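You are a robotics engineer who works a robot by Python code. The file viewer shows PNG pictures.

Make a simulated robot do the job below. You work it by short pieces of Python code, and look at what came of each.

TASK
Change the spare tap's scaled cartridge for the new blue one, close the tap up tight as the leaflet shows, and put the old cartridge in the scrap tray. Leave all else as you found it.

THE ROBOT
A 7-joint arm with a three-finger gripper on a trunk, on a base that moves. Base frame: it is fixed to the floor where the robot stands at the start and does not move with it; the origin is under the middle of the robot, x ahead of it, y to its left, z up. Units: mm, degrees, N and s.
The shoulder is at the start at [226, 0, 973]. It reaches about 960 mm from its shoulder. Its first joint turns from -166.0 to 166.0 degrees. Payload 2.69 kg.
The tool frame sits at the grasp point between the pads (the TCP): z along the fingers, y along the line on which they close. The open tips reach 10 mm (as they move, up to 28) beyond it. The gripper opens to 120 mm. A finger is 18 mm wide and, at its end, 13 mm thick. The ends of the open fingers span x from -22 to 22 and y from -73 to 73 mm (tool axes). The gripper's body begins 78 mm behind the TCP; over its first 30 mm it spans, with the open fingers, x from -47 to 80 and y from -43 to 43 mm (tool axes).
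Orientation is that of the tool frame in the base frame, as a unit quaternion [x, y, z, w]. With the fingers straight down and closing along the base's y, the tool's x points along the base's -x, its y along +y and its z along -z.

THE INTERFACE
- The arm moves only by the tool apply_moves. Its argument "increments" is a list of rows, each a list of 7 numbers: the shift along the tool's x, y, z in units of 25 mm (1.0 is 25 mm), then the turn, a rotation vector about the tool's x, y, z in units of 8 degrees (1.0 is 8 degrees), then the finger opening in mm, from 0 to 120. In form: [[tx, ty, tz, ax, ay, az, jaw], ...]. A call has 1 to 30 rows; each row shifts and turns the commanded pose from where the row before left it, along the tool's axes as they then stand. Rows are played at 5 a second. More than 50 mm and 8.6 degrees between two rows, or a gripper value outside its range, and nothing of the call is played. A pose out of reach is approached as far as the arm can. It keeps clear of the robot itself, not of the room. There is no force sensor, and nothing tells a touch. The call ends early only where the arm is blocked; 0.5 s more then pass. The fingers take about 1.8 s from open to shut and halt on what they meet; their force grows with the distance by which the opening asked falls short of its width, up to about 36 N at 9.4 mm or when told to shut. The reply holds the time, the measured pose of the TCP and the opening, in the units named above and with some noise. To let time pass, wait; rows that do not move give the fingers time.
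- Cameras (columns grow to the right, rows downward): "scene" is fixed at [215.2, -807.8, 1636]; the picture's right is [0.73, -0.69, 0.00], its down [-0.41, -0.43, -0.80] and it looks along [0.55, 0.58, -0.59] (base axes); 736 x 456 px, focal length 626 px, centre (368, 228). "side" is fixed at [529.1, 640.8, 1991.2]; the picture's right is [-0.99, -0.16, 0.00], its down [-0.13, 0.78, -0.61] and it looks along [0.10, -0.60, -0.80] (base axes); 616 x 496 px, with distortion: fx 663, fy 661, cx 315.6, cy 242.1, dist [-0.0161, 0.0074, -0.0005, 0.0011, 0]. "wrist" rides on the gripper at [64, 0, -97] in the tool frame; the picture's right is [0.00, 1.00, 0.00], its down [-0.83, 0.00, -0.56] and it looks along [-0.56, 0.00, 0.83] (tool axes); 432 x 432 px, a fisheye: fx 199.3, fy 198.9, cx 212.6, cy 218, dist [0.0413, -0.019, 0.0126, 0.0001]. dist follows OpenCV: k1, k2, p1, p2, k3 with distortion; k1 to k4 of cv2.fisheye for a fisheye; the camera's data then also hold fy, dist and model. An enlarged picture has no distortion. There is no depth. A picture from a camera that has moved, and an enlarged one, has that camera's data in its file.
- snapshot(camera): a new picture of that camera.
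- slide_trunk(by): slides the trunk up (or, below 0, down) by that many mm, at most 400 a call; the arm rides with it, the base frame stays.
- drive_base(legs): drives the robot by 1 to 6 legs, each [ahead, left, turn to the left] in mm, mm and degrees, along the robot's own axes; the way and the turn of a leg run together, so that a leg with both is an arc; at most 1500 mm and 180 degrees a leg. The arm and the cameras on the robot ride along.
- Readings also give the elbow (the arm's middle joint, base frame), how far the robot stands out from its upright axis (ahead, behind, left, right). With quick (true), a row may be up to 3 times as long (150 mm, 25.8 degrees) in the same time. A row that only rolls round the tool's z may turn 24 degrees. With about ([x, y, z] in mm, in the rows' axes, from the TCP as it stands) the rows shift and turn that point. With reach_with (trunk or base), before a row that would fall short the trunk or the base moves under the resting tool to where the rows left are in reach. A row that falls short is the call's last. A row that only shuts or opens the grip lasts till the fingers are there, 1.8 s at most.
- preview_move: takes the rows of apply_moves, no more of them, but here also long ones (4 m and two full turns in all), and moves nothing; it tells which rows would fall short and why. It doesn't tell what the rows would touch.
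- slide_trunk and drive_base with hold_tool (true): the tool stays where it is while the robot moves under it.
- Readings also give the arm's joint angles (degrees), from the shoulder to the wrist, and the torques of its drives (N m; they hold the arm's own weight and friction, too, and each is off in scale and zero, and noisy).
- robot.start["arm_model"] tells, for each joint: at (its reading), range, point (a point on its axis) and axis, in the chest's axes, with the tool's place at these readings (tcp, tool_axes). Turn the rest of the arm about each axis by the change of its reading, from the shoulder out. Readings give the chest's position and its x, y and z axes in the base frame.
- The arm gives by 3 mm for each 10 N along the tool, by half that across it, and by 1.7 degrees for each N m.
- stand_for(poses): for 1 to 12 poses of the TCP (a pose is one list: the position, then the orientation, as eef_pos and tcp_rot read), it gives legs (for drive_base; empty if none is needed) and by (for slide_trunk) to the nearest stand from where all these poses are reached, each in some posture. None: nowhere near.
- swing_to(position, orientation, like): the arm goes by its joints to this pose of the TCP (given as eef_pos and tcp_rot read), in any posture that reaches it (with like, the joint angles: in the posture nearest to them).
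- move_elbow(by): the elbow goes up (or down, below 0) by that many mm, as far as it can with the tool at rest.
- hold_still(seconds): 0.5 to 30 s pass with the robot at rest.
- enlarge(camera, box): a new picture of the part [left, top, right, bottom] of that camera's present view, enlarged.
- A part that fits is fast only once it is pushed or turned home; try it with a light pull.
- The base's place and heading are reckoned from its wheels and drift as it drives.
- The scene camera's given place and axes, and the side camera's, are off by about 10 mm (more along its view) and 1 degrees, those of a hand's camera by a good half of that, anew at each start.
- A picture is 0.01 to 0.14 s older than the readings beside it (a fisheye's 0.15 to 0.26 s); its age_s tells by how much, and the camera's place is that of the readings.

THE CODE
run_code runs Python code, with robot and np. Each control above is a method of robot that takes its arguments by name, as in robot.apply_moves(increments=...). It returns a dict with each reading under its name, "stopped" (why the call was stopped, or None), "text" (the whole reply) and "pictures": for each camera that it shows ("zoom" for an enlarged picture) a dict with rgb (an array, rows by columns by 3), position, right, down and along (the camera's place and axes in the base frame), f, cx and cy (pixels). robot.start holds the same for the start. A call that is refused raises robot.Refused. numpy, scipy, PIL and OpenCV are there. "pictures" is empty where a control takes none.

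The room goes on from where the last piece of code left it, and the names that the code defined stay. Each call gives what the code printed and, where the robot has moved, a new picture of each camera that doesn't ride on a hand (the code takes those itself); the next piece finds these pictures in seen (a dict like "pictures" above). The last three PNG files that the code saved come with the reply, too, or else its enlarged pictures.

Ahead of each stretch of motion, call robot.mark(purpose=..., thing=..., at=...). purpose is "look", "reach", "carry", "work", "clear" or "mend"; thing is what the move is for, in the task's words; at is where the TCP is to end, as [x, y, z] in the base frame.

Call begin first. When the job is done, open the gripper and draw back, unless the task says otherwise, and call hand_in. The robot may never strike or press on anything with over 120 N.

Request:
begin()

```text
The code runs in /workdir/runs/start0.
time_s: 0.0
eef_pos: [288.9, -459.3, 997.9]
tcp_rot: [-0.001, 1.0, 0.0, 0.0]
finger_gap: 120.0
joint angles: [29.6, 110.1, 68.1, 96.6, 66.3, 108.0, 46.1]
joint torques: [-0.39, 17.8, -6.42, -2.08, -0.24, -0.13, -0.1]
elbow: [500.8, -192.0, 1106.5]
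trunk travel left (down, up): [-550.0, 63.0]
robot x, y, heading: [-3.1, 1.1, 0.2]
stands out: [570.0, 306.0, 306.0, 541.0]
chest position: [125.7, 0.9, 973.6]
chest axes: [[1.0, 0.0, 0.0], [0.0, 1.0, 0.0], [0.0, 0.0, 1.0]]
at 0 s; pictures: scene, side
```

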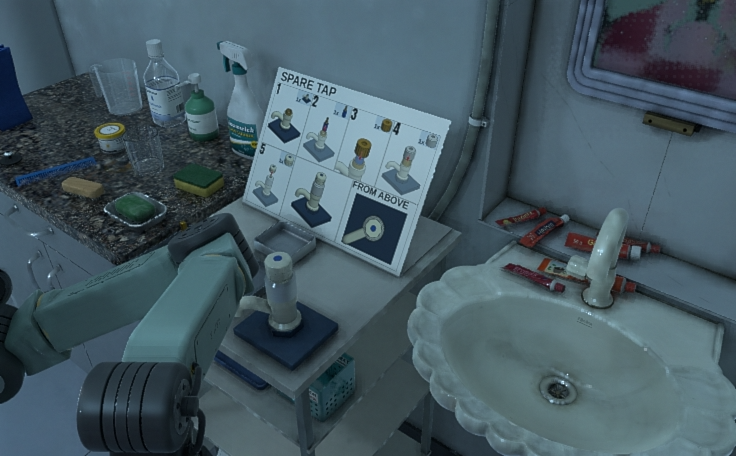

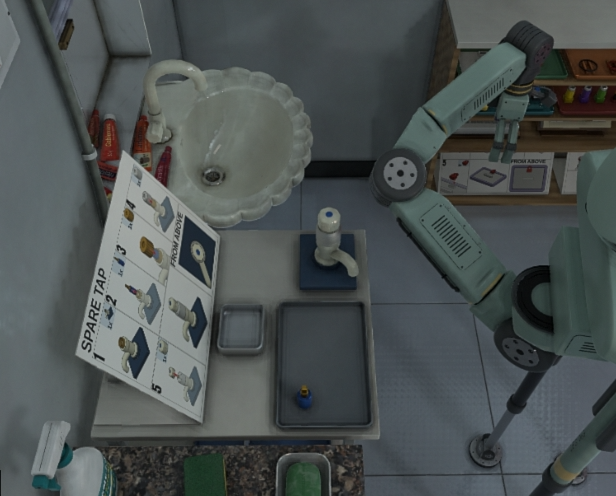

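```python
from PIL import Image
import cv2, json
print(robot.start.keys())
print({k:v for k,v in robot.start.items() if k not in ('pictures','text')})
print(robot.start['text'])
def save(r,name,key='zoom'):
    p=r['pictures'][key]; Image.fromarray(p['rgb']).save(name); return p
a=save(robot.enlarge(camera='scene',box=[240,60,460,280]),'a.png'); print(a['rgb'].shape,{k:v for k,v in a.items() if k!='rgb'})
b=save(robot.enlarge(camera='scene',box=[220,230,360,370]),'b.png')
c=save(robot.enlarge(camera='side',box=[200,190,400,440]),'c.png')
```

```text
dict_keys(['stopped', 'text', 'time_s', 'eef_pos', 'tcp_rot', 'finger_gap', 'joint angles', 'joint torques', 'elbow', 'trunk travel left (down, up)', 'robot x, y, heading', 'stands out', 'chest position', 'chest axes', 'pictures', 'arm_model'])
{'stopped': None, 'time_s': 0.0, 'eef_pos': [288.9, -459.3, 997.9], 'tcp_rot': [-0.001, 1.0, 0.0, 0.0], 'finger_gap': 120.0, 'joint angles': [29.6, 110.1, 68.1, 96.6, 66.3, 108.0, 46.1], 'joint torques': [-0.39, 17.8, -6.42, -2.08, -0.24, -0.13, -0.1], 'elbow': [500.8, -192.0, 1106.5], 'trunk travel left (down, up)': [-550.0, 63.0], 'robot x, y, heading': [-3.1, 1.1, 0.2], 'stands out': [570.0, 306.0, 306.0, 541.0], 'chest position': [125.7, 0.9, 973.6], 'chest axes': [[1.0, 0.0, 0.0], [0.0, 1.0, 0.0], [0.0, 0.0, 1.0]], 'arm_model': {'at': [29.56, 110.08, 68.09, 96.6, 66.32, 107.97, 46.13], 'range': [[-164.0, 164.0], [-66.0, 124.0], [-147.0, 147.0], [2.0, 147.0], [-164.0, 164.0], [-115.0, 115.0], [-172.0, 172.0]], 'point': [[100.0, 0.0, 100.0], [100.0, 0.0, 0.0], [188.2, -50.0, 37.1], [374.0, -193.0, 136.0], [324.4, -291.3, 185.0], [163.0, -459.1, 260.6], [163.0, -459.1, 190.6]], 'axis': [[0.0, 0.0, -1.0], [-0.4933, -0.8698, 0.0], [0.8169, -0.4633, 0.3434], [0.093, -0.4817, -0.8714],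 [-0.6593, -0.6856, 0.3087], [0.7207, -0.6933, -0.0007], [-0.0006, 0.0004, -1.0]], 'slides': [False, False, False, False, False, False, False], 'tcp': [162.8, -459.0, 25.2], 'tool_axes': [[-1.0, 0.0004, 0.0006], [0.0004, 1.0, 0.0004], [-0.0006, 0.0004, -1.0]]}}
time_s: 0.0
eef_pos: [288.9, -459.3, 997.9]
tcp_rot: [-0.001, 1.0, 0.0, 0.0]
finger_gap: 120.0
joint angles: [29.6, 110.1, 68.1, 96.6, 66.3, 108.0, 46.1]
joint torques: [-0.39, 17.8, -6.42, -2.08, -0.24, -0.13, -0.1]
elbow: [500.8, -192.0, 1106.5]
trunk travel left (down, up): [-550.0, 63.0]
robot x, y, heading: [-3.1, 1.1, 0.2]
stands out: [570.0, 306.0, 306.0, 541.0]
chest position: [125.7, 0.9, 973.6]
chest axes: [[1.0, 0.0, 0.0], [0.0, 1.0, 0.0], [0.0, 0.0, 1.0]]
(456, 736, 3) {'position': array([ 215.2, -807.8, 1636. ]), 'right': array([ 0.7266, -0.687 ,  0.    ]), 'down': array([-0.4085, -0.4321, -0.804 ]), 'along': array([ 0.5524,  0.5842, -0.5946]), 'f': 1298.4, 'cx': 405.3, 'cy': 348.2, 'age_s': 0.104}
at 0 s; pictures: a.png, b.png, c.png
```

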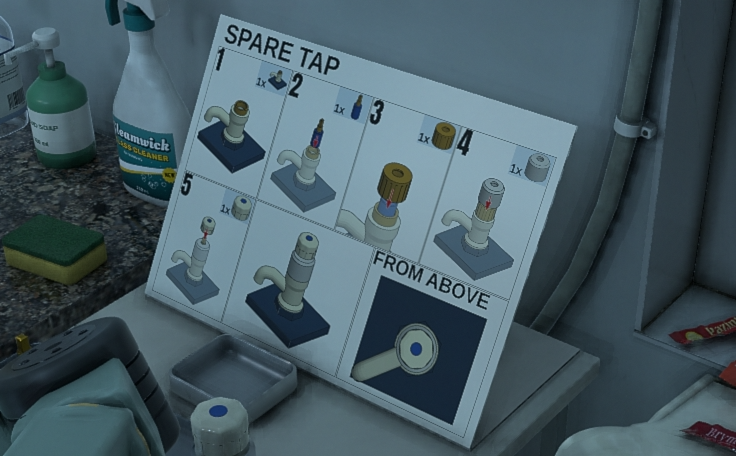

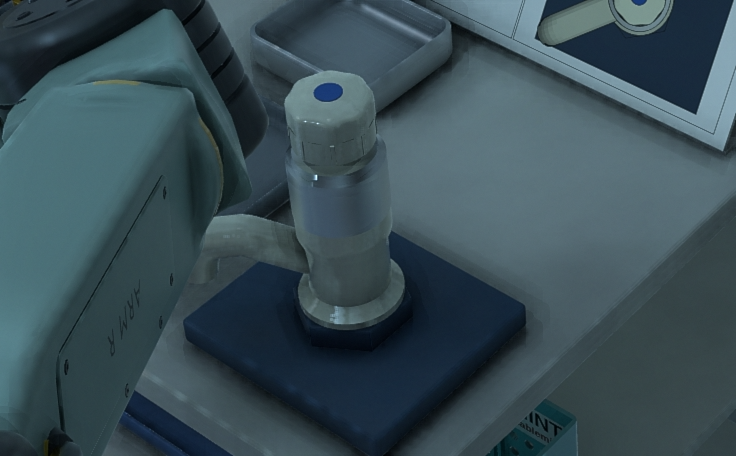

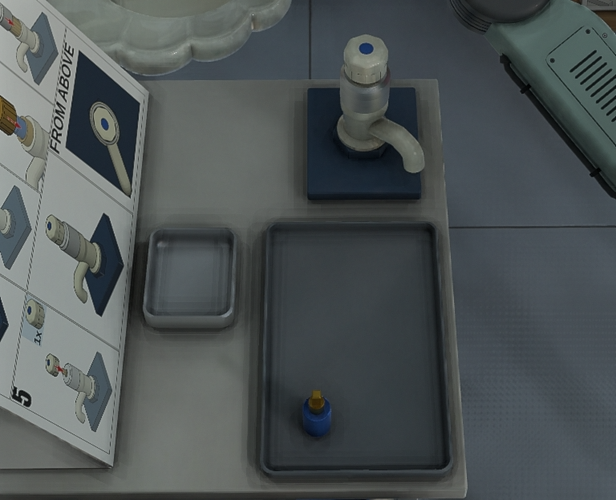

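```python
def zoom(cam,box,name,scale=None):
    p=robot.enlarge(camera=cam,box=box)['pictures']['zoom']
    im=Image.fromarray(p['rgb'])
    if scale: im=im.resize((int(im.width*scale),int(im.height*scale)),Image.LANCZOS)
    im.save(name); return p
zoom('scene',[255,85,375,165],'a.png',1.6)
zoom('scene',[330,105,450,200],'b.png',1.6)
zoom('scene',[240,145,360,235],'c.png',1.6)
```

```text
at 0 s; pictures: a.png, b.png, c.png
```

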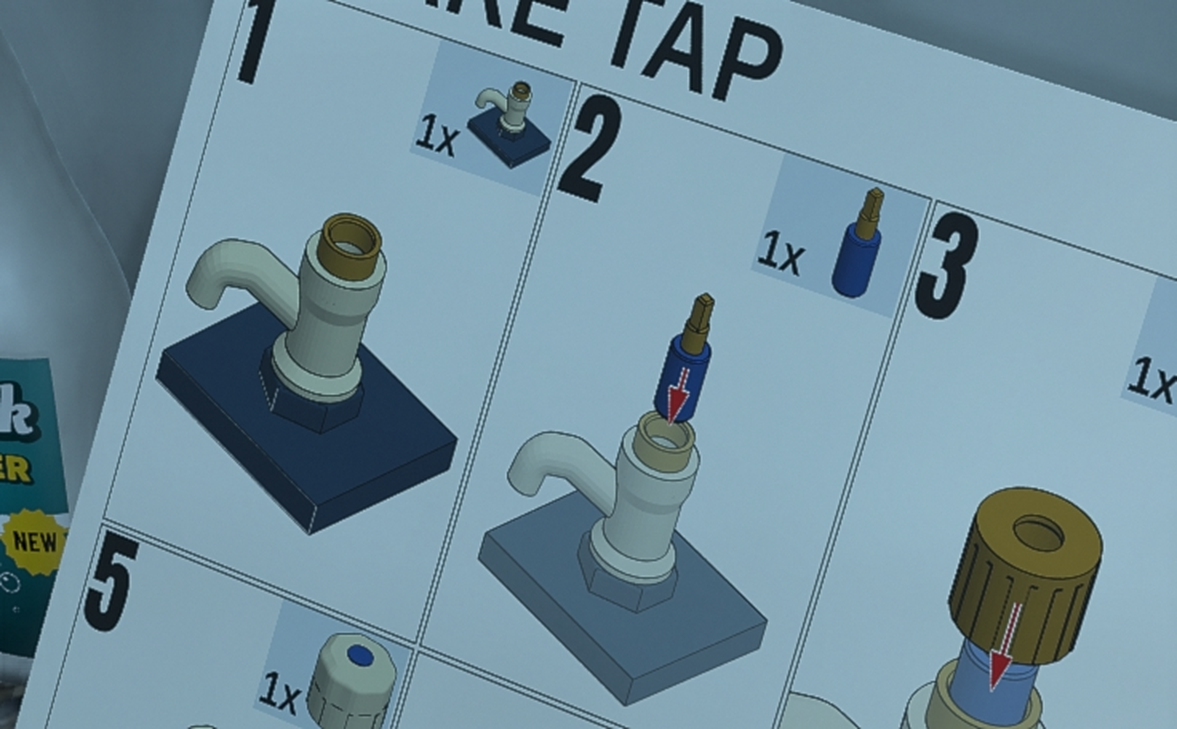

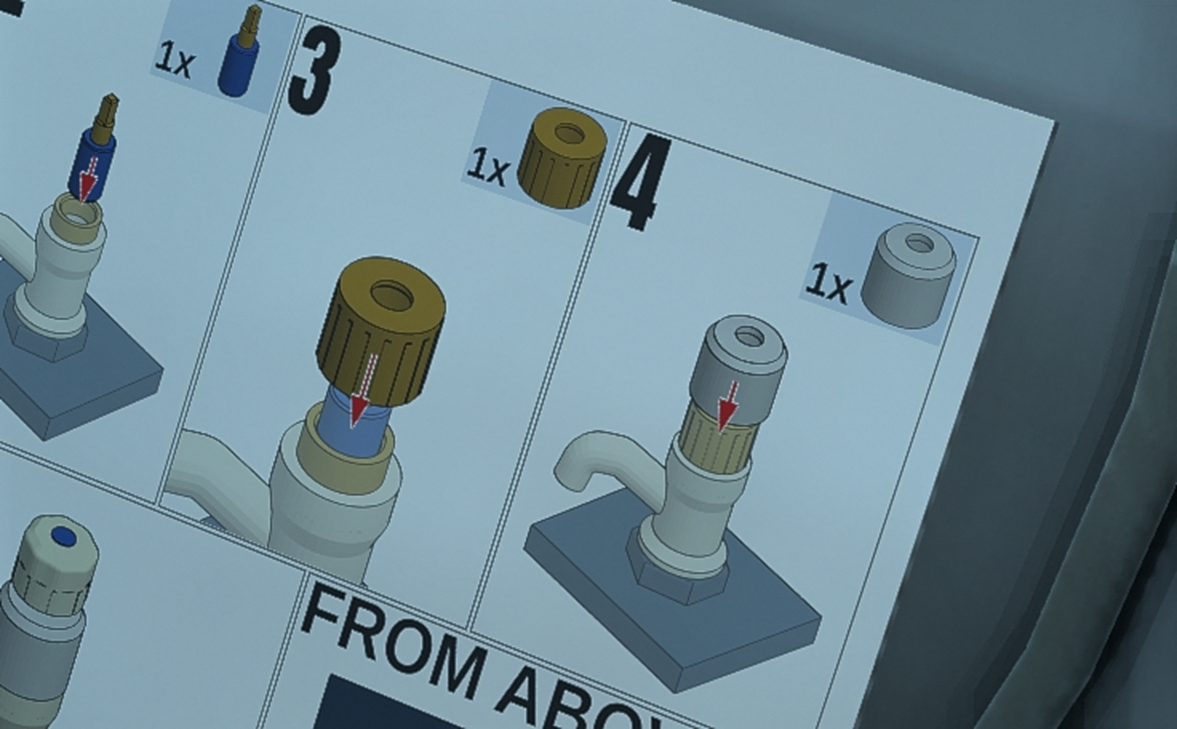

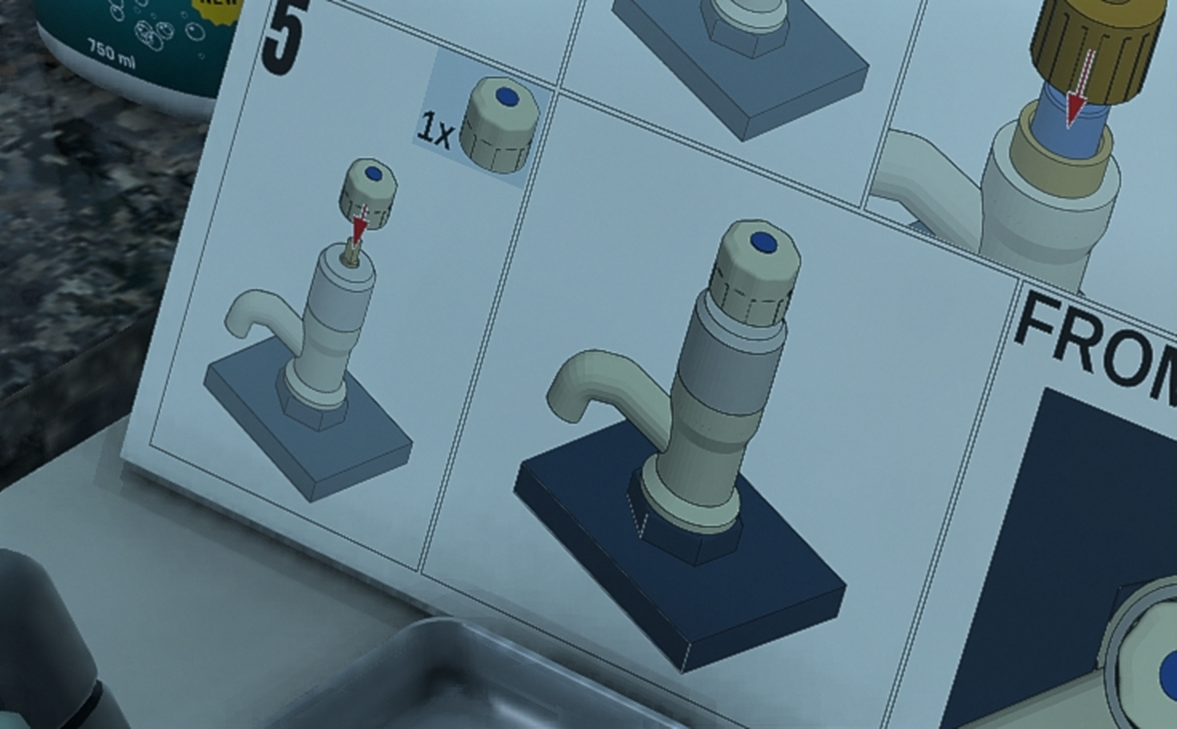

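```python
zoom('side',[90,260,200,390],'a.png',1.8)
zoom('side',[110,165,225,290],'b.png',1.8)
zoom('side',[265,365,345,430],'c.png',1.6)
```

```text
at 0 s; pictures: a.png, b.png, c.png
```

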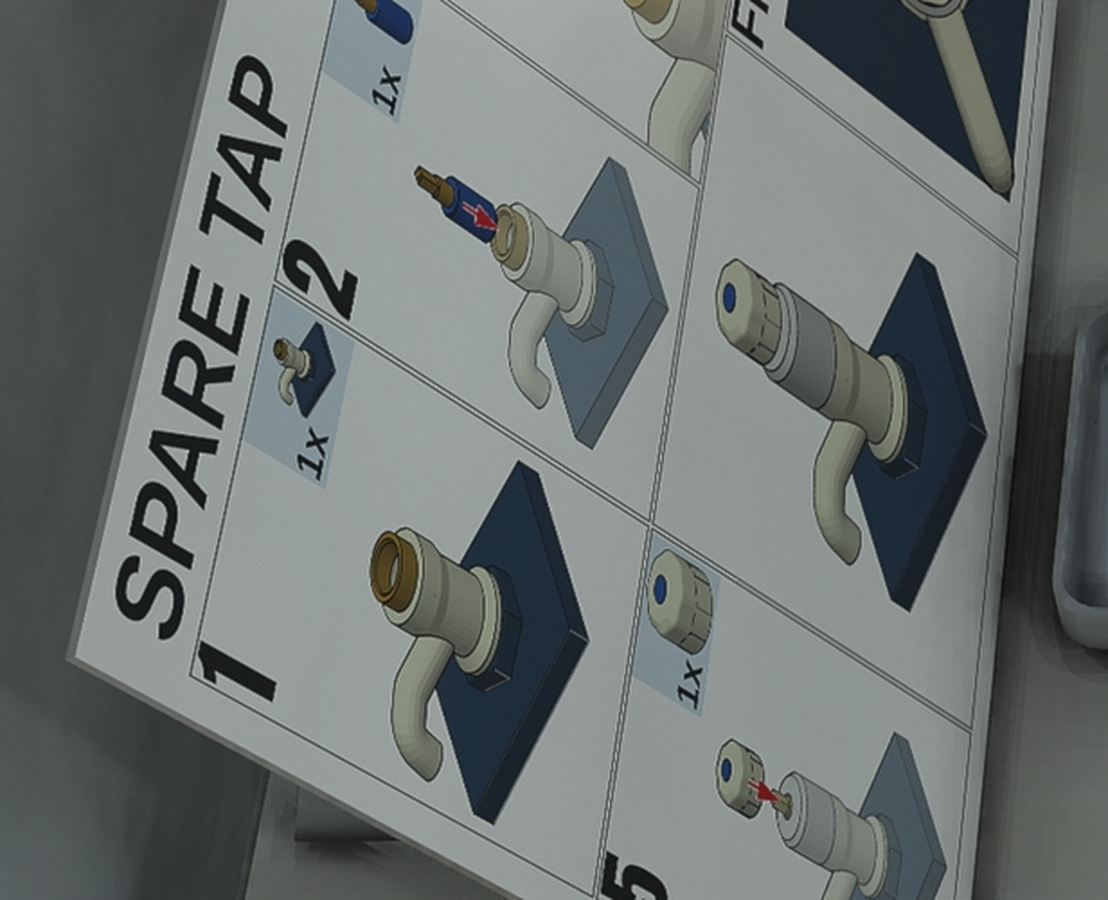

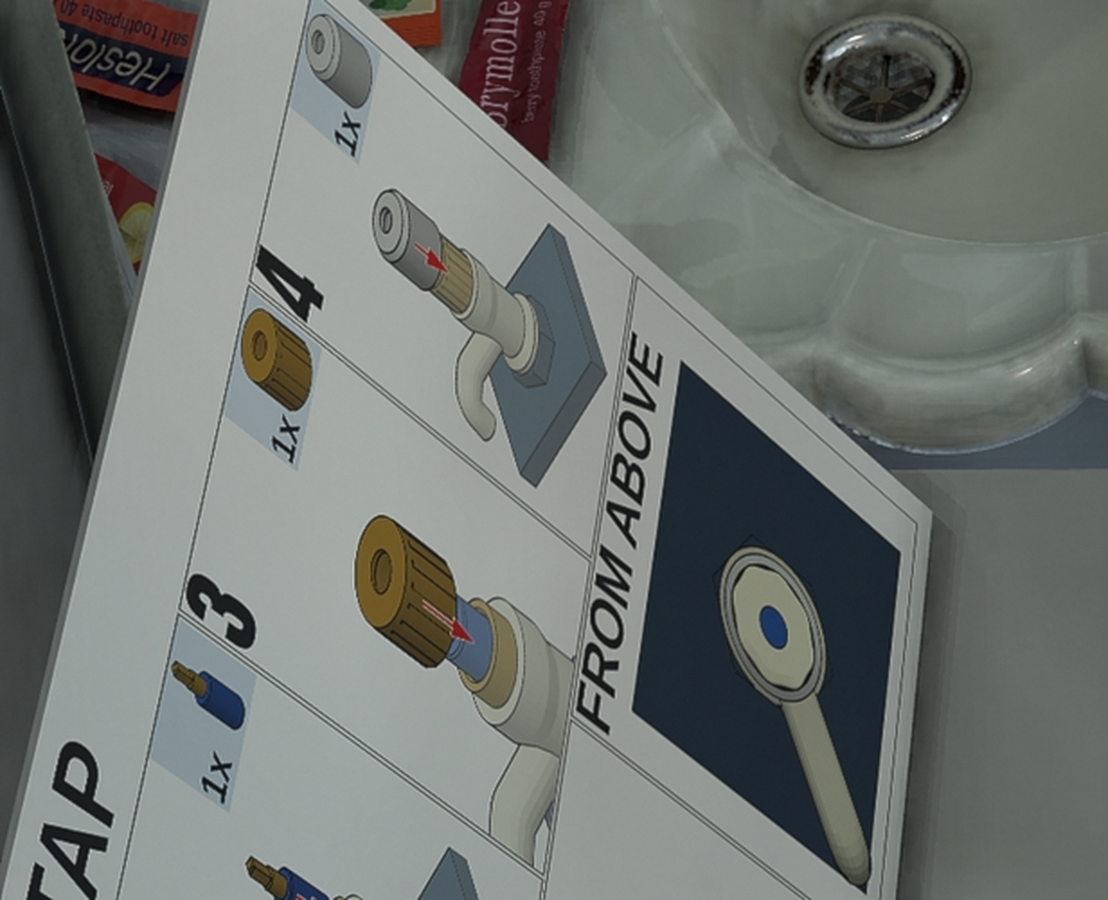

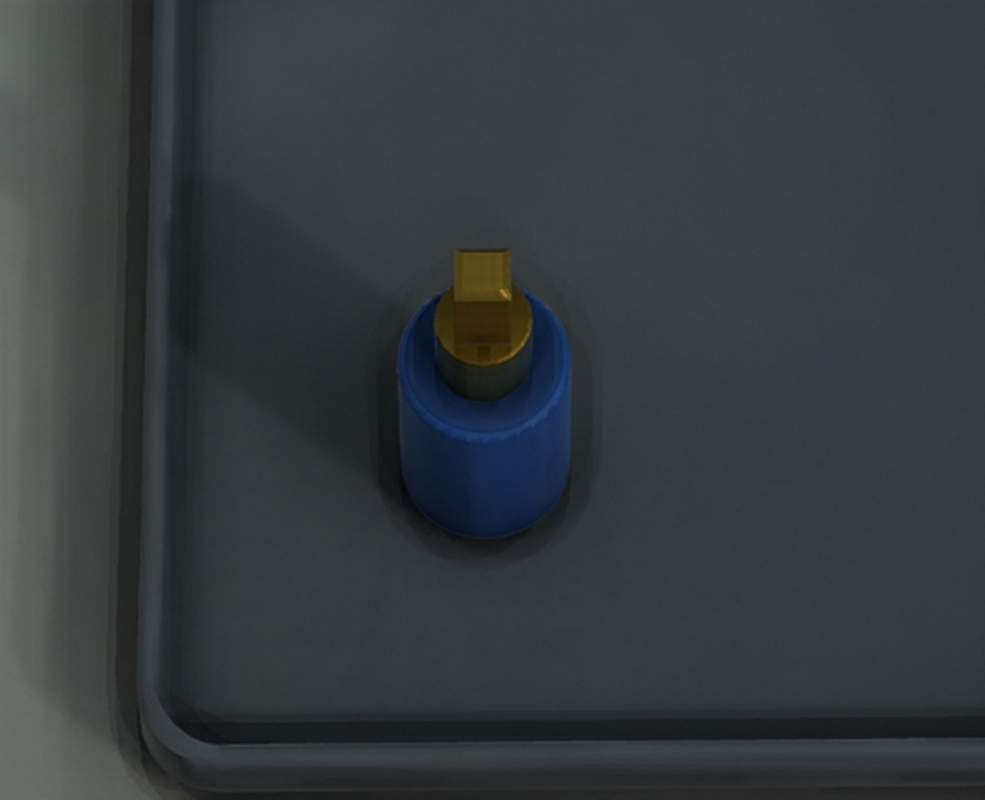

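```python
Z1=zoom('side',[290,195,380,295],'a.png',1.6)
Z2=zoom('scene',[230,245,350,345],'b.png',1.6)
Z3=zoom('scene',[235,205,335,275],'c.png',1.6)
for k in ['scene','side']:
    print({a:b for a,b in robot.start['pictures'][k].items() if a!='rgb'})
```

```text
{'position': array([ 215.2, -807.8, 1636. ]), 'right': array([ 0.7266, -0.687 ,  0.    ]), 'down': array([-0.4085, -0.4321, -0.804 ]), 'along': array([ 0.5524,  0.5842, -0.5946]), 'f': 626.4, 'cx': 368.0, 'cy': 228.0, 'age_s': 0.104}
{'position': array([ 529.1,  640.8, 1991.2]), 'right': array([-0.987 , -0.1607,  0.    ]), 'down': array([-0.1278,  0.7848, -0.6064]), 'along': array([ 0.0974, -0.5985, -0.7952]), 'f': 663.0, 'cx': 315.6, 'cy': 242.1, 'fy': 661.0, 'dist': array([-0.0161,  0.0074, -0.0005,  0.0011,  0.    ]), 'model': 'radial', 'age_s': 0.111}
at 0 s; pictures: a.png, b.png, c.png
```

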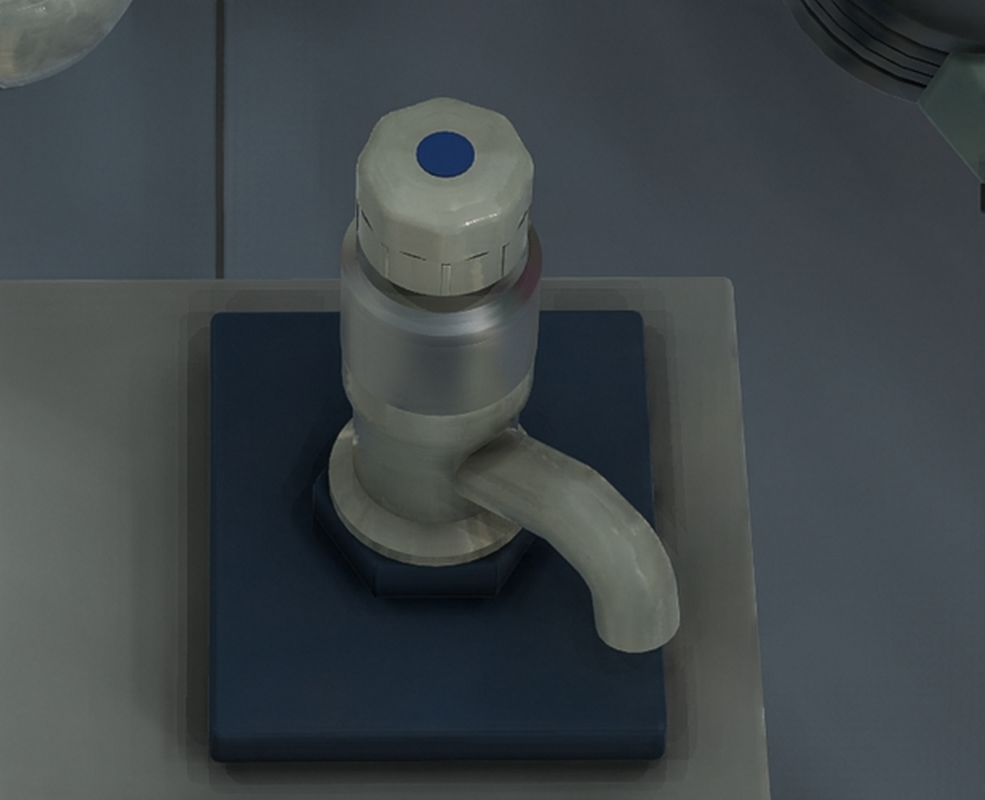

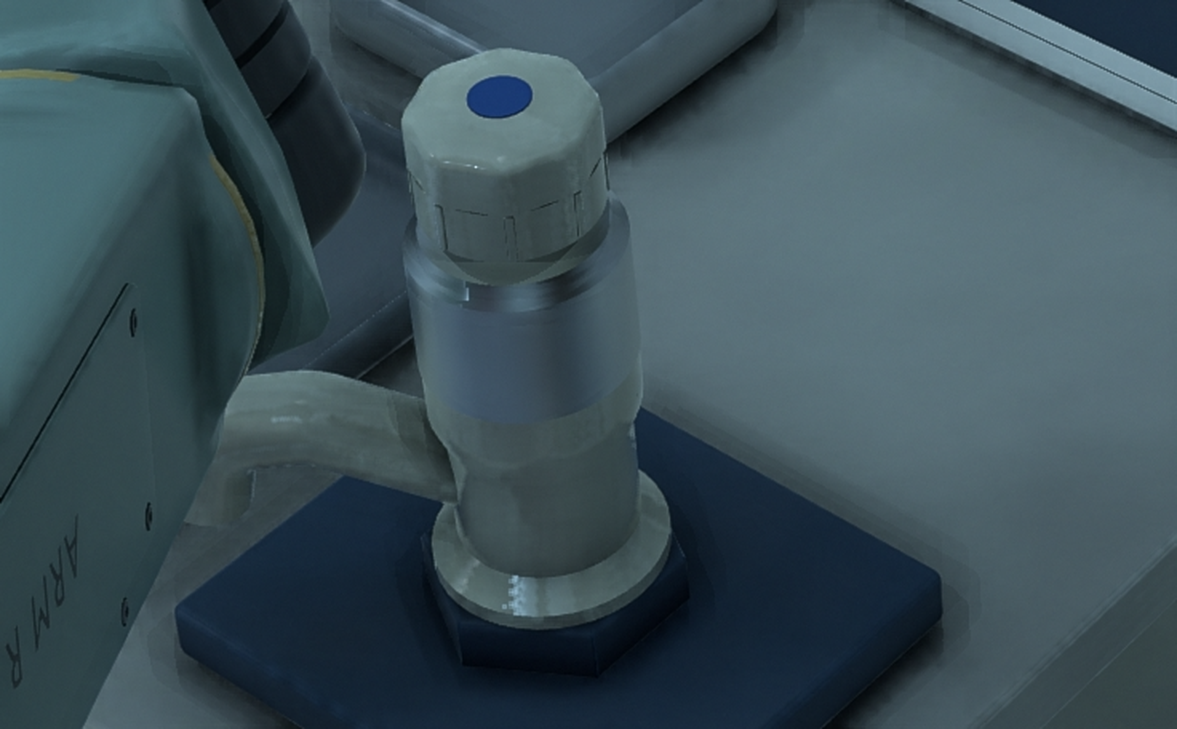

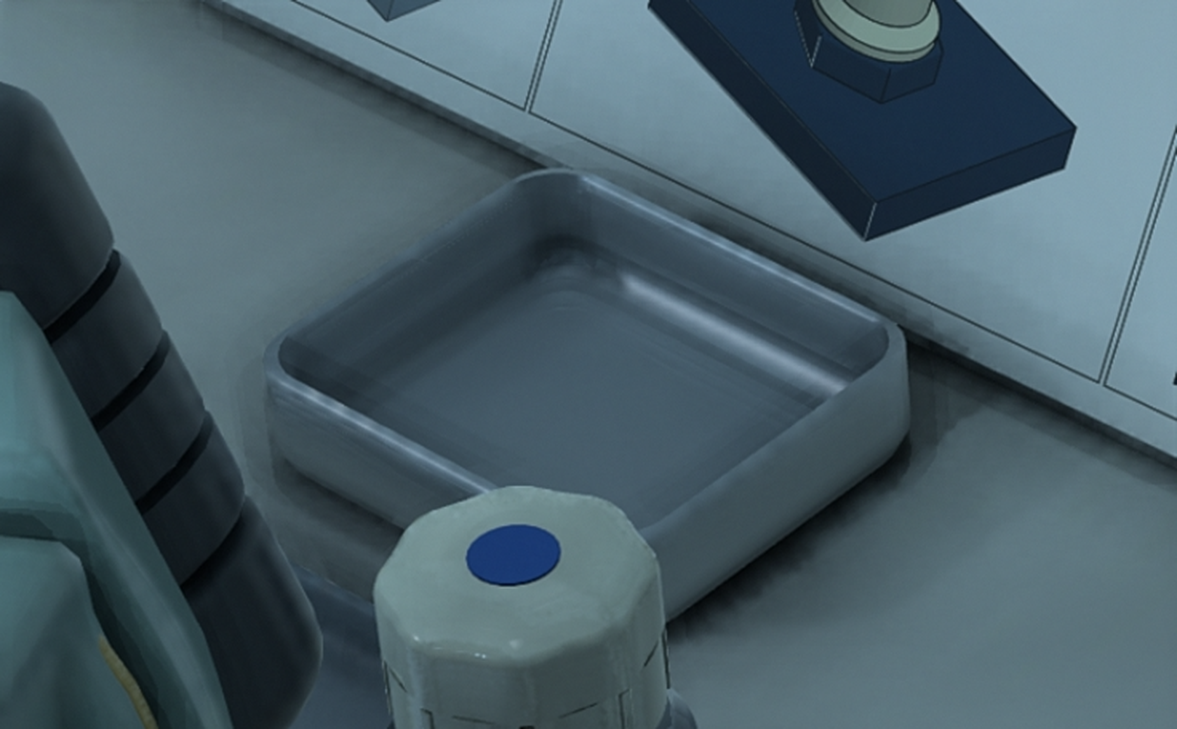

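```python
from scipy.spatial.transform import Rotation as Rot
def ray(p,u,v,s=1.0):
    # u,v in saved picture with scale s
    u=(u+0.5)/s-0.5; v=(v+0.5)/s-0.5
    f=p['f']; fy=p.get('fy',f)
    if p.get('model')=='radial':
        K=np.array([[f,0,p['cx']],[0,fy,p['cy']],[0,0,1.]])
        x,y=cv2.undistortPoints(np.array([[[u,v]]],float),K,np.array(p['dist'],float))[0,0]
    elif p.get('model'):
        K=np.array([[f,0,p['cx']],[0,fy,p['cy']],[0,0,1.]])
        x,y=cv2.fisheye.undistortPoints(np.array([[[u,v]]],float),K,np.array(p['dist'],float)[:4])[0,0]
    else:
        x=(u-p['cx'])/f; y=(v-p['cy'])/fy
    d=x*np.array(p['right'])+y*np.array(p['down'])+np.array(p['along'])
    return np.array(p['position'],float),d/np.linalg.norm(d)
def tri(*rays):
    A=np.zeros((3,3));b=np.zeros(3)
    for o,d in rays:
        M=np.eye(3)-np.outer(d,d);A+=M;b+=M@o
    X=np.linalg.solve(A,b)
    return X.round(1),[round(float(np.linalg.norm(np.cross(X-o,d))),1) for o,d in rays]
def onz(r,z):
    o,d=r; return (o+d*(z-o[2])/d[2]).round(1)
def proj(p,X,s=1.0):
    X=np.atleast_2d(np.array(X,float))-p['position']
    c=np.stack([X@p['right'],X@p['down'],X@p['along']],1)
    f=p['f']; fy=p.get('fy',f)
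    K=np.array([[f,0,p['cx']],[0,fy,p['cy']],[0,0,1.]])
    if p.get('model')=='radial':
        uv=cv2.projectPoints(c,np.zeros(3),np.zeros(3),K,np.array(p['dist'],float))[0][:,0]
    elif p.get('model'):
        uv=cv2.fisheye.projectPoints(c[:,None,:],np.zeros(3),np.zeros(3),K,np.array(p['dist'],float)[:4])[0][:,0]
    else: uv=c[:,:2]/c[:,2:]*[f,fy]+[p['cx'],p['cy']]
    return (uv+0.5)*s-0.5
print('knob top',tri(ray(Z1,445,154,1.6),ray(Z2,499,96,1.6)))
print('plate corner far-left in side',tri(ray(Z1,212,313,1.6),ray(Z2,940,575,1.6)))
print('plate corner near-right in side',tri(ray(Z1,664,732,1.6),ray(Z2,177,610,1.6)))
print('spout tip',tri(ray(Z1,637,628,1.6),ray(Z2,218,510,1.6)))
S=robot.start['pictures']['side'];C=robot.start['pictures']['scene']
print('table corner',tri(ray(S,365,230),ray(C,296,393)))
print('leaflet corner',tri(ray(S,123,150),ray(C,451,120)),tri(ray(S,76,354),ray(C,277,67)),tri(ray(S,203,422),ray(C,243,202)))
```

```text
knob top (array([ 633.3, -161.5, 1018.3]), [0.6, 0.6])
plate corner far-left in side (array([ 702.6, -219.1,  869.3]), [0.9, 0.9])
plate corner near-right in side (array([ 566.4, -105.5,  868.7]), [0.4, 0.4])
spout tip (array([ 576.1, -114.4,  900.4]), [0.1, 0.1])
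table corner (array([ 567.8, -270.7,  847.7]), [0.5, 0.5])
leaflet corner (array([1022.9, -169. , 1122.3]), [1.4, 1.4]) (array([ 948.3,  247.3, 1121.5]), [0.8, 0.8]) (array([802.9, 218.6, 856.6]), [1.4, 1.4])
at 0 s; pictures: none, as the robot has not moved
```

```python
Z4=zoom('side',[265,365,345,430],'c.png',1.6)
zt=853
print('cart bottom front',onz(ray(Z4,486,539,1.6),856),'left/right',onz(ray(Z4,400,470,1.6),856),onz(ray(Z4,570,470,1.6),856))
print('big tray',[onz(ray(S,*uv),865) for uv in [(277,302),(366,302),(371,427),(277,428)]])
print('small tray',[onz(ray(S,*uv),878) for uv in [(218,305),(265,305),(264,349),(217,349)]])
print('plate',[onz(ray(Z1,*uv,1.6),869) for uv in [(212,313),(642,312),(664,732),(211,734)]])
# overlay rings
from PIL import ImageDraw
def rings(p,name,c,rs,s=1.6,col=(255,255,0),pts=()):
    im=Image.fromarray(p['rgb']); im=im.resize((int(im.width*s),int(im.height*s)),Image.LANCZOS); d=ImageDraw.Draw(im)
    t=np.linspace(0,2*np.pi,49)
    for z,r in rs:
        uv=proj(p,np.stack([c[0]+r*np.cos(t),c[1]+r*np.sin(t),z+0*t],1),s)
        for a in uv: d.ellipse([a[0]-1,a[1]-1,a[0]+1,a[1]+1],fill=col)
    for X in pts:
        a=proj(p,X,s)[0]; d.ellipse([a[0]-2,a[1]-2,a[0]+2,a[1]+2],fill=(255,0,0))
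    im.save(name)
rs=[(1018,7),(1012,21),(985,21),(978,24),(940,24),(887,28)]
rings(Z1,'a.png',[633.3,-161.5],rs); rings(Z2,'b.png',[633.3,-161.5],rs)
```

```text
cart bottom front [627.1 164.9 856. ] left/right [641.6 156.3 856. ] [616.7 152.2 856. ]
big tray [array([718.9, -45.4, 865. ]), array([543.4, -74. , 865. ]), array([504.7, 183.3, 865. ]), array([667.9, 211.8, 865. ])]
small tray [array([830.2, -11.8, 878. ]), array([738.7, -26.8, 878. ]), array([720.5,  68.9, 878. ]), array([807.9,  83.3, 878. ])]
plate [array([ 703.5, -219.9,  869. ]), array([ 589.4, -238.8,  869. ]), array([ 566.8, -105.5,  869. ]), array([680.1, -86.4, 869. ])]
at 0 s; pictures: c.png, a.png, b.png
```

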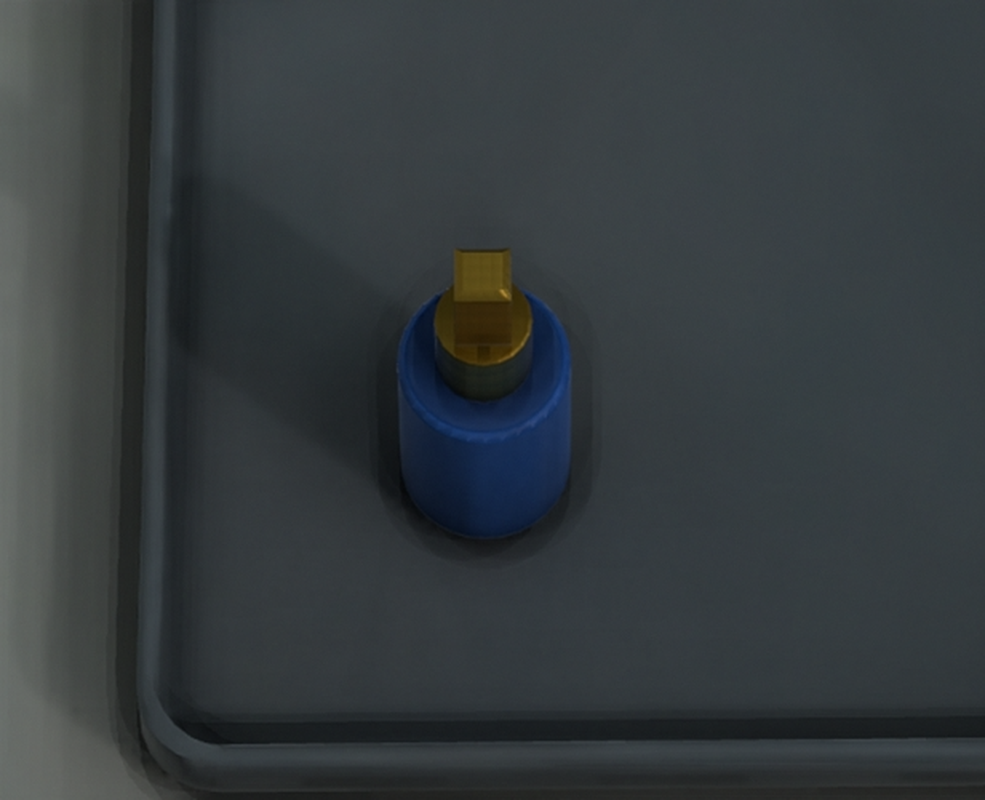

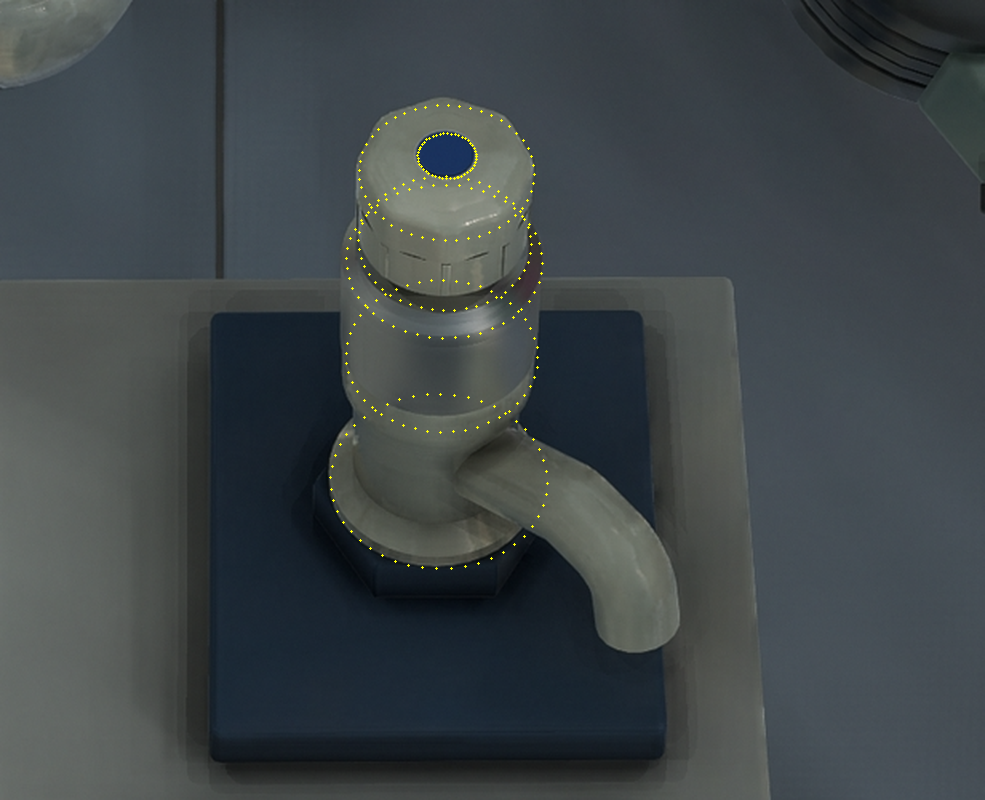

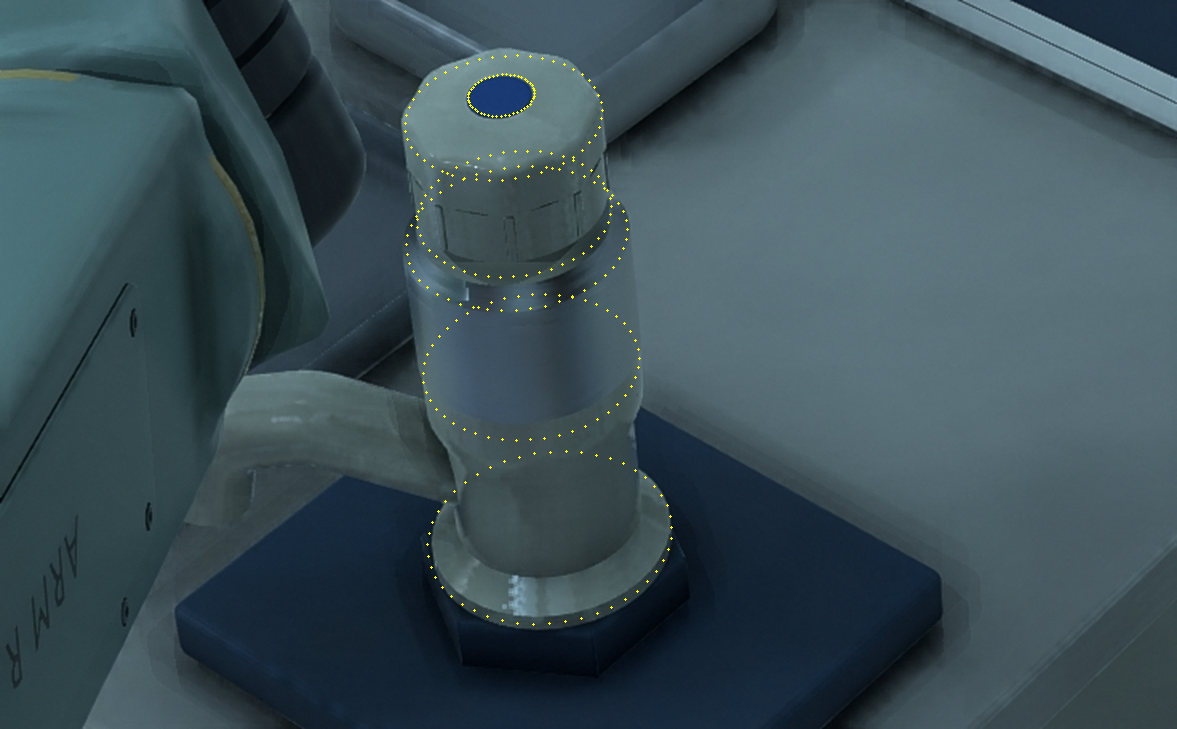

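```python
zoom('side',[475,70,555,175],'a.png',1.6)
r=robot.snapshot(camera='wrist'); W=r['pictures']['wrist']; print({a:b for a,b in W.items() if a!='rgb'})
Image.fromarray(W['rgb']).resize((864,864),Image.LANCZOS).save('b.png')
print(r['text'])
```

```text
{'position': array([ 225.8, -459.7, 1096.3]), 'right': array([-3.7e-03,  1.0e+00,  8.0e-04]), 'down': array([0.8315, 0.0027, 0.5556]), 'along': array([ 0.5556,  0.0028, -0.8315]), 'f': 199.3, 'cx': 212.6, 'cy': 218.0, 'fy': 198.9, 'dist': array([ 0.0413, -0.019 ,  0.0126,  0.0001]), 'model': 'fisheye', 'age_s': 0.222}
taken
at 0 s; pictures: a.png, b.png
```

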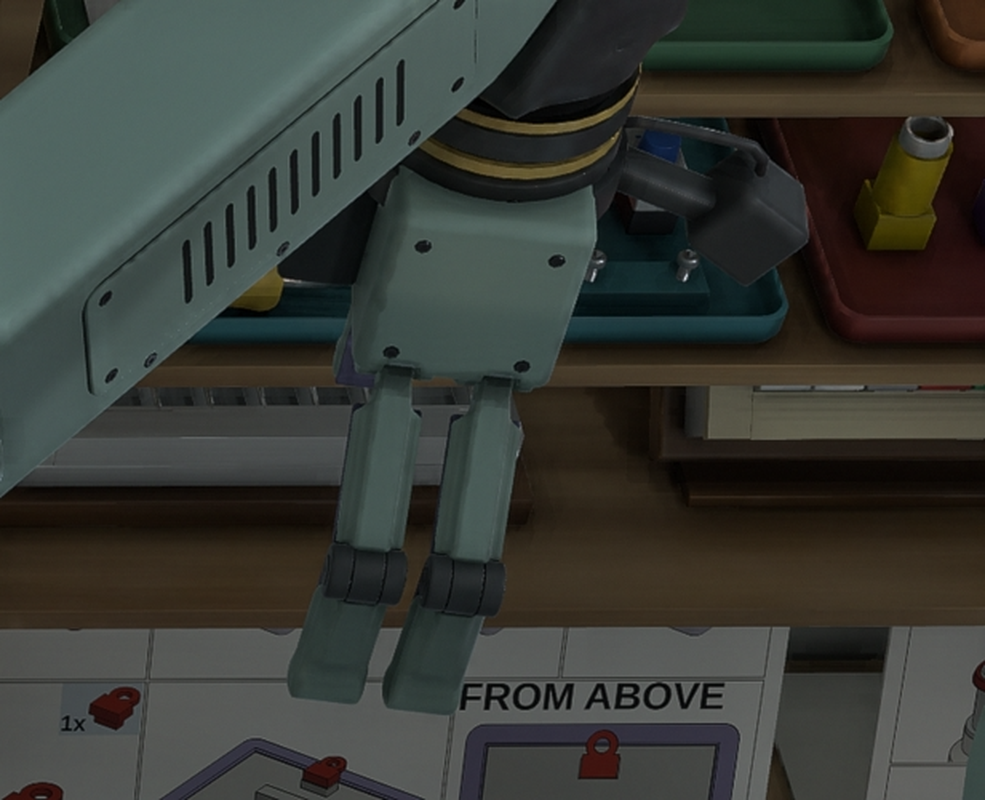

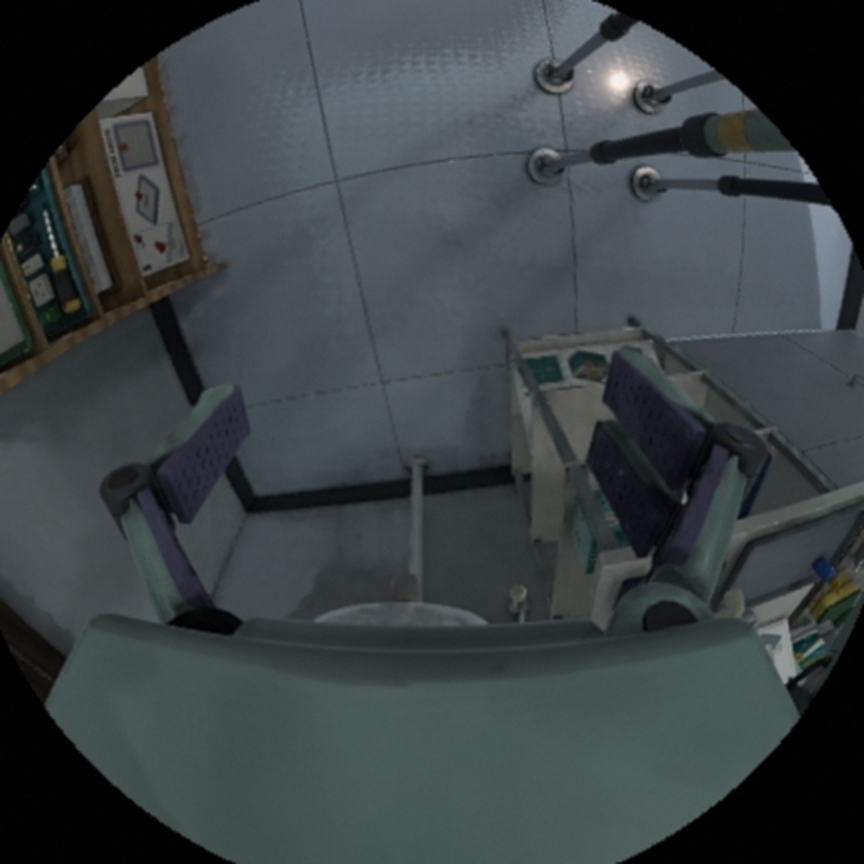

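```python
from scipy.spatial.transform import Slerp
R0=Rot.from_quat([0,1,0,0])
def Ry(yaw): return Rot.from_euler('z',yaw,degrees=True)*R0
def yaw_of(R):
    y=R.apply([0,1,0]); return np.degrees(np.arctan2(y[1],y[0]))-90
st={'p':np.array(robot.start['eef_pos'],float),'R':Rot.from_quat(robot.start['tcp_rot']),'jaw':120.,'last':robot.start}
def rows_from(poses,p=None,R=None):
    p=st['p'].copy() if p is None else p; R=st['R'] if R is None else R; rows=[]
    for q,Q,j in poses:
        d=R.inv().apply(np.array(q)-p)/25; a=np.degrees((R.inv()*Q).as_rotvec())/8
        rows.append([*map(float,d),*map(float,a),float(j)]); p=np.array(q,float);R=Q
    return rows
def path(way,step=35,astep=7.5,blend=25,ease=True):
    # way: list of (pos,yaw or Rot or None,jaw or None); rounded corners, eased ends
    P=[st['p'].copy()];Rs=[st['R']];J=[st['jaw']]
    for q,y,j in way:
        P.append(np.array(q,float)); Rs.append(Rs[-1] if y is None else (y if isinstance(y,Rot) else Ry(y))); J.append(J[-1] if j is None else j)
    n=len(P)-1; sl=Slerp(np.arange(n+1),Rot.concatenate(Rs))
    T=np.linspace(0,n,400*n+1); X=np.stack([np.interp(T,np.arange(n+1),[p[k] for p in P]) for k in range(3)],1)
    for i in range(1,n):
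        la=np.linalg.norm(P[i]-P[i-1]);lb=np.linalg.norm(P[i+1]-P[i])
        if min(la,lb)<1e-6 or blend<=0: continue
        b=min(blend,la*.45,lb*.45); t0=i-b/la;t1=i+b/lb
        A=P[i]+(P[i-1]-P[i])*b/la;B=P[i]+(P[i+1]-P[i])*b/lb
        m=(T>=t0)&(T<=t1); s=np.where(T[m]<i,.5*(T[m]-t0)/(i-t0),.5+.5*(T[m]-i)/(t1-i))[:,None]
        X[m]=(1-s)**2*A+2*s*(1-s)*P[i]+s**2*B
    RR=sl(T); da=np.degrees((RR[:-1].inv()*RR[1:]).magnitude()); dx=np.linalg.norm(np.diff(X,axis=0),axis=1)
    c=np.concatenate([[0],np.cumsum(np.maximum(dx/step,da/astep)+1e-9)])
    L=c[-1]
    N=max(1,int(np.ceil(L+(1.5 if ease and L>1.5 else 0))))
    w=np.ones(N)
    if ease and N>=4: w[0]=.55;w[-1]=.3;w[-2]=.7
    u=np.cumsum(w)/w.sum()*L
    tt=np.interp(u,c,T); tt[-1]=n
    return [(np.array([np.interp(t,T,X[:,k]) for k in range(3)]),sl(t),float(np.interp(t,np.arange(n+1),J))) for t in tt]
def report(r):
    R=Rot.from_quat(r['tcp_rot']); z=R.apply([0,0,1])
    print('t',r['time_s'],'pos',r['eef_pos'],'err',(np.array(r['eef_pos'])-st['p']).round(1),'yaw %.1f (cmd %.1f)'%(yaw_of(R),yaw_of(st['R'])),'tilt',np.degrees(z[:2]).round(2),'gap',r['finger_gap'],'stopped',r['stopped'])
    print('   q',r['joint angles'],'tau',r['joint torques'],'elbow',r['elbow'],'chest z',r['chest position'][2])
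def play(poses,**kw):
    for i in range(0,len(poses),30):
        ch=poses[i:i+30]
        r=robot.apply_moves(increments=rows_from(ch),**kw)
        st['p'],st['R'],st['jaw']=np.array(ch[-1][0],float),ch[-1][1],ch[-1][2]; st['last']=r
        report(r)
        if r['stopped']: print(r['text']); break
    return r
def wrist(name=None,s=2):
    W=robot.snapshot(camera='wrist')['pictures']['wrist']
    if name: Image.fromarray(W['rgb']).resize((432*s,432*s),Image.LANCZOS).save(name)
    return W
TAP=np.array([633.3,-161.5])
YK=-13.1
pp=path([([400,-380,1090],-4,110),([*TAP,1105],YK,85),([*TAP,1075],YK,75)],step=42,blend=60)
print(len(pp)); print(robot.preview_move(increments=rows_from(pp))['text'])
```

```text
14
every row is in reach
at 0 s; pictures: scene, side
```

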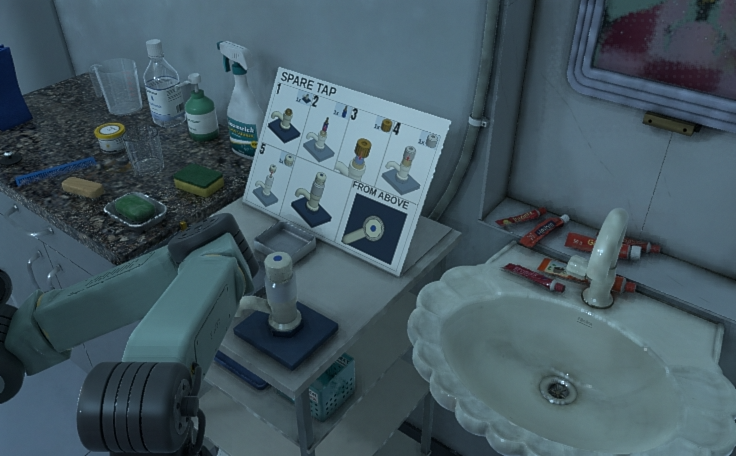

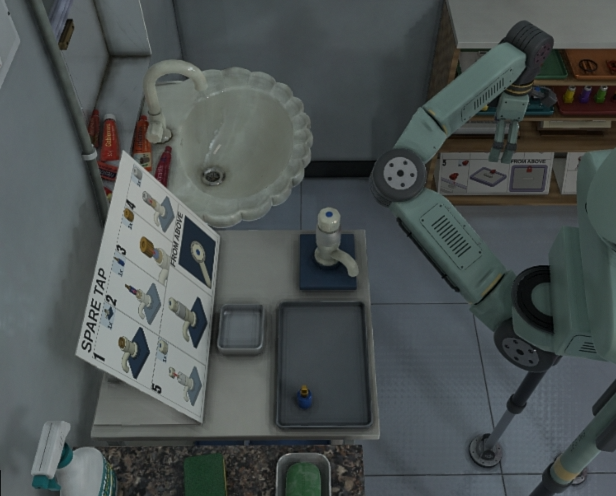

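```python
robot.mark(purpose='reach',thing="the spare tap's knob",at=[633.3,-161.5,1018])
r=play(pp)
W1=wrist('a.png')
Za=zoom('scene',[220,170,360,330],'b.png',1.6)
Zb=zoom('side',[270,120,390,290],'c.png',1.6)
```

```text
t 3.2 pos [633.0, -161.2, 1074.8] err [-0.3  0.3 -0.2] yaw -13.3 (cmd -13.1) tilt [-0.23  0.03] gap 75.1 stopped None
   q [-31.8, 117.4, 63.1, 91.2, 59.1, 113.1, 120.8] tau [-0.63, 17.26, -5.93, -2.56, -0.07, -0.14, -0.14] elbow [508.3, 139.0, 1152.7] chest z 973.4
at 3 s; pictures: scene, side, a.png, b.png, c.png
```

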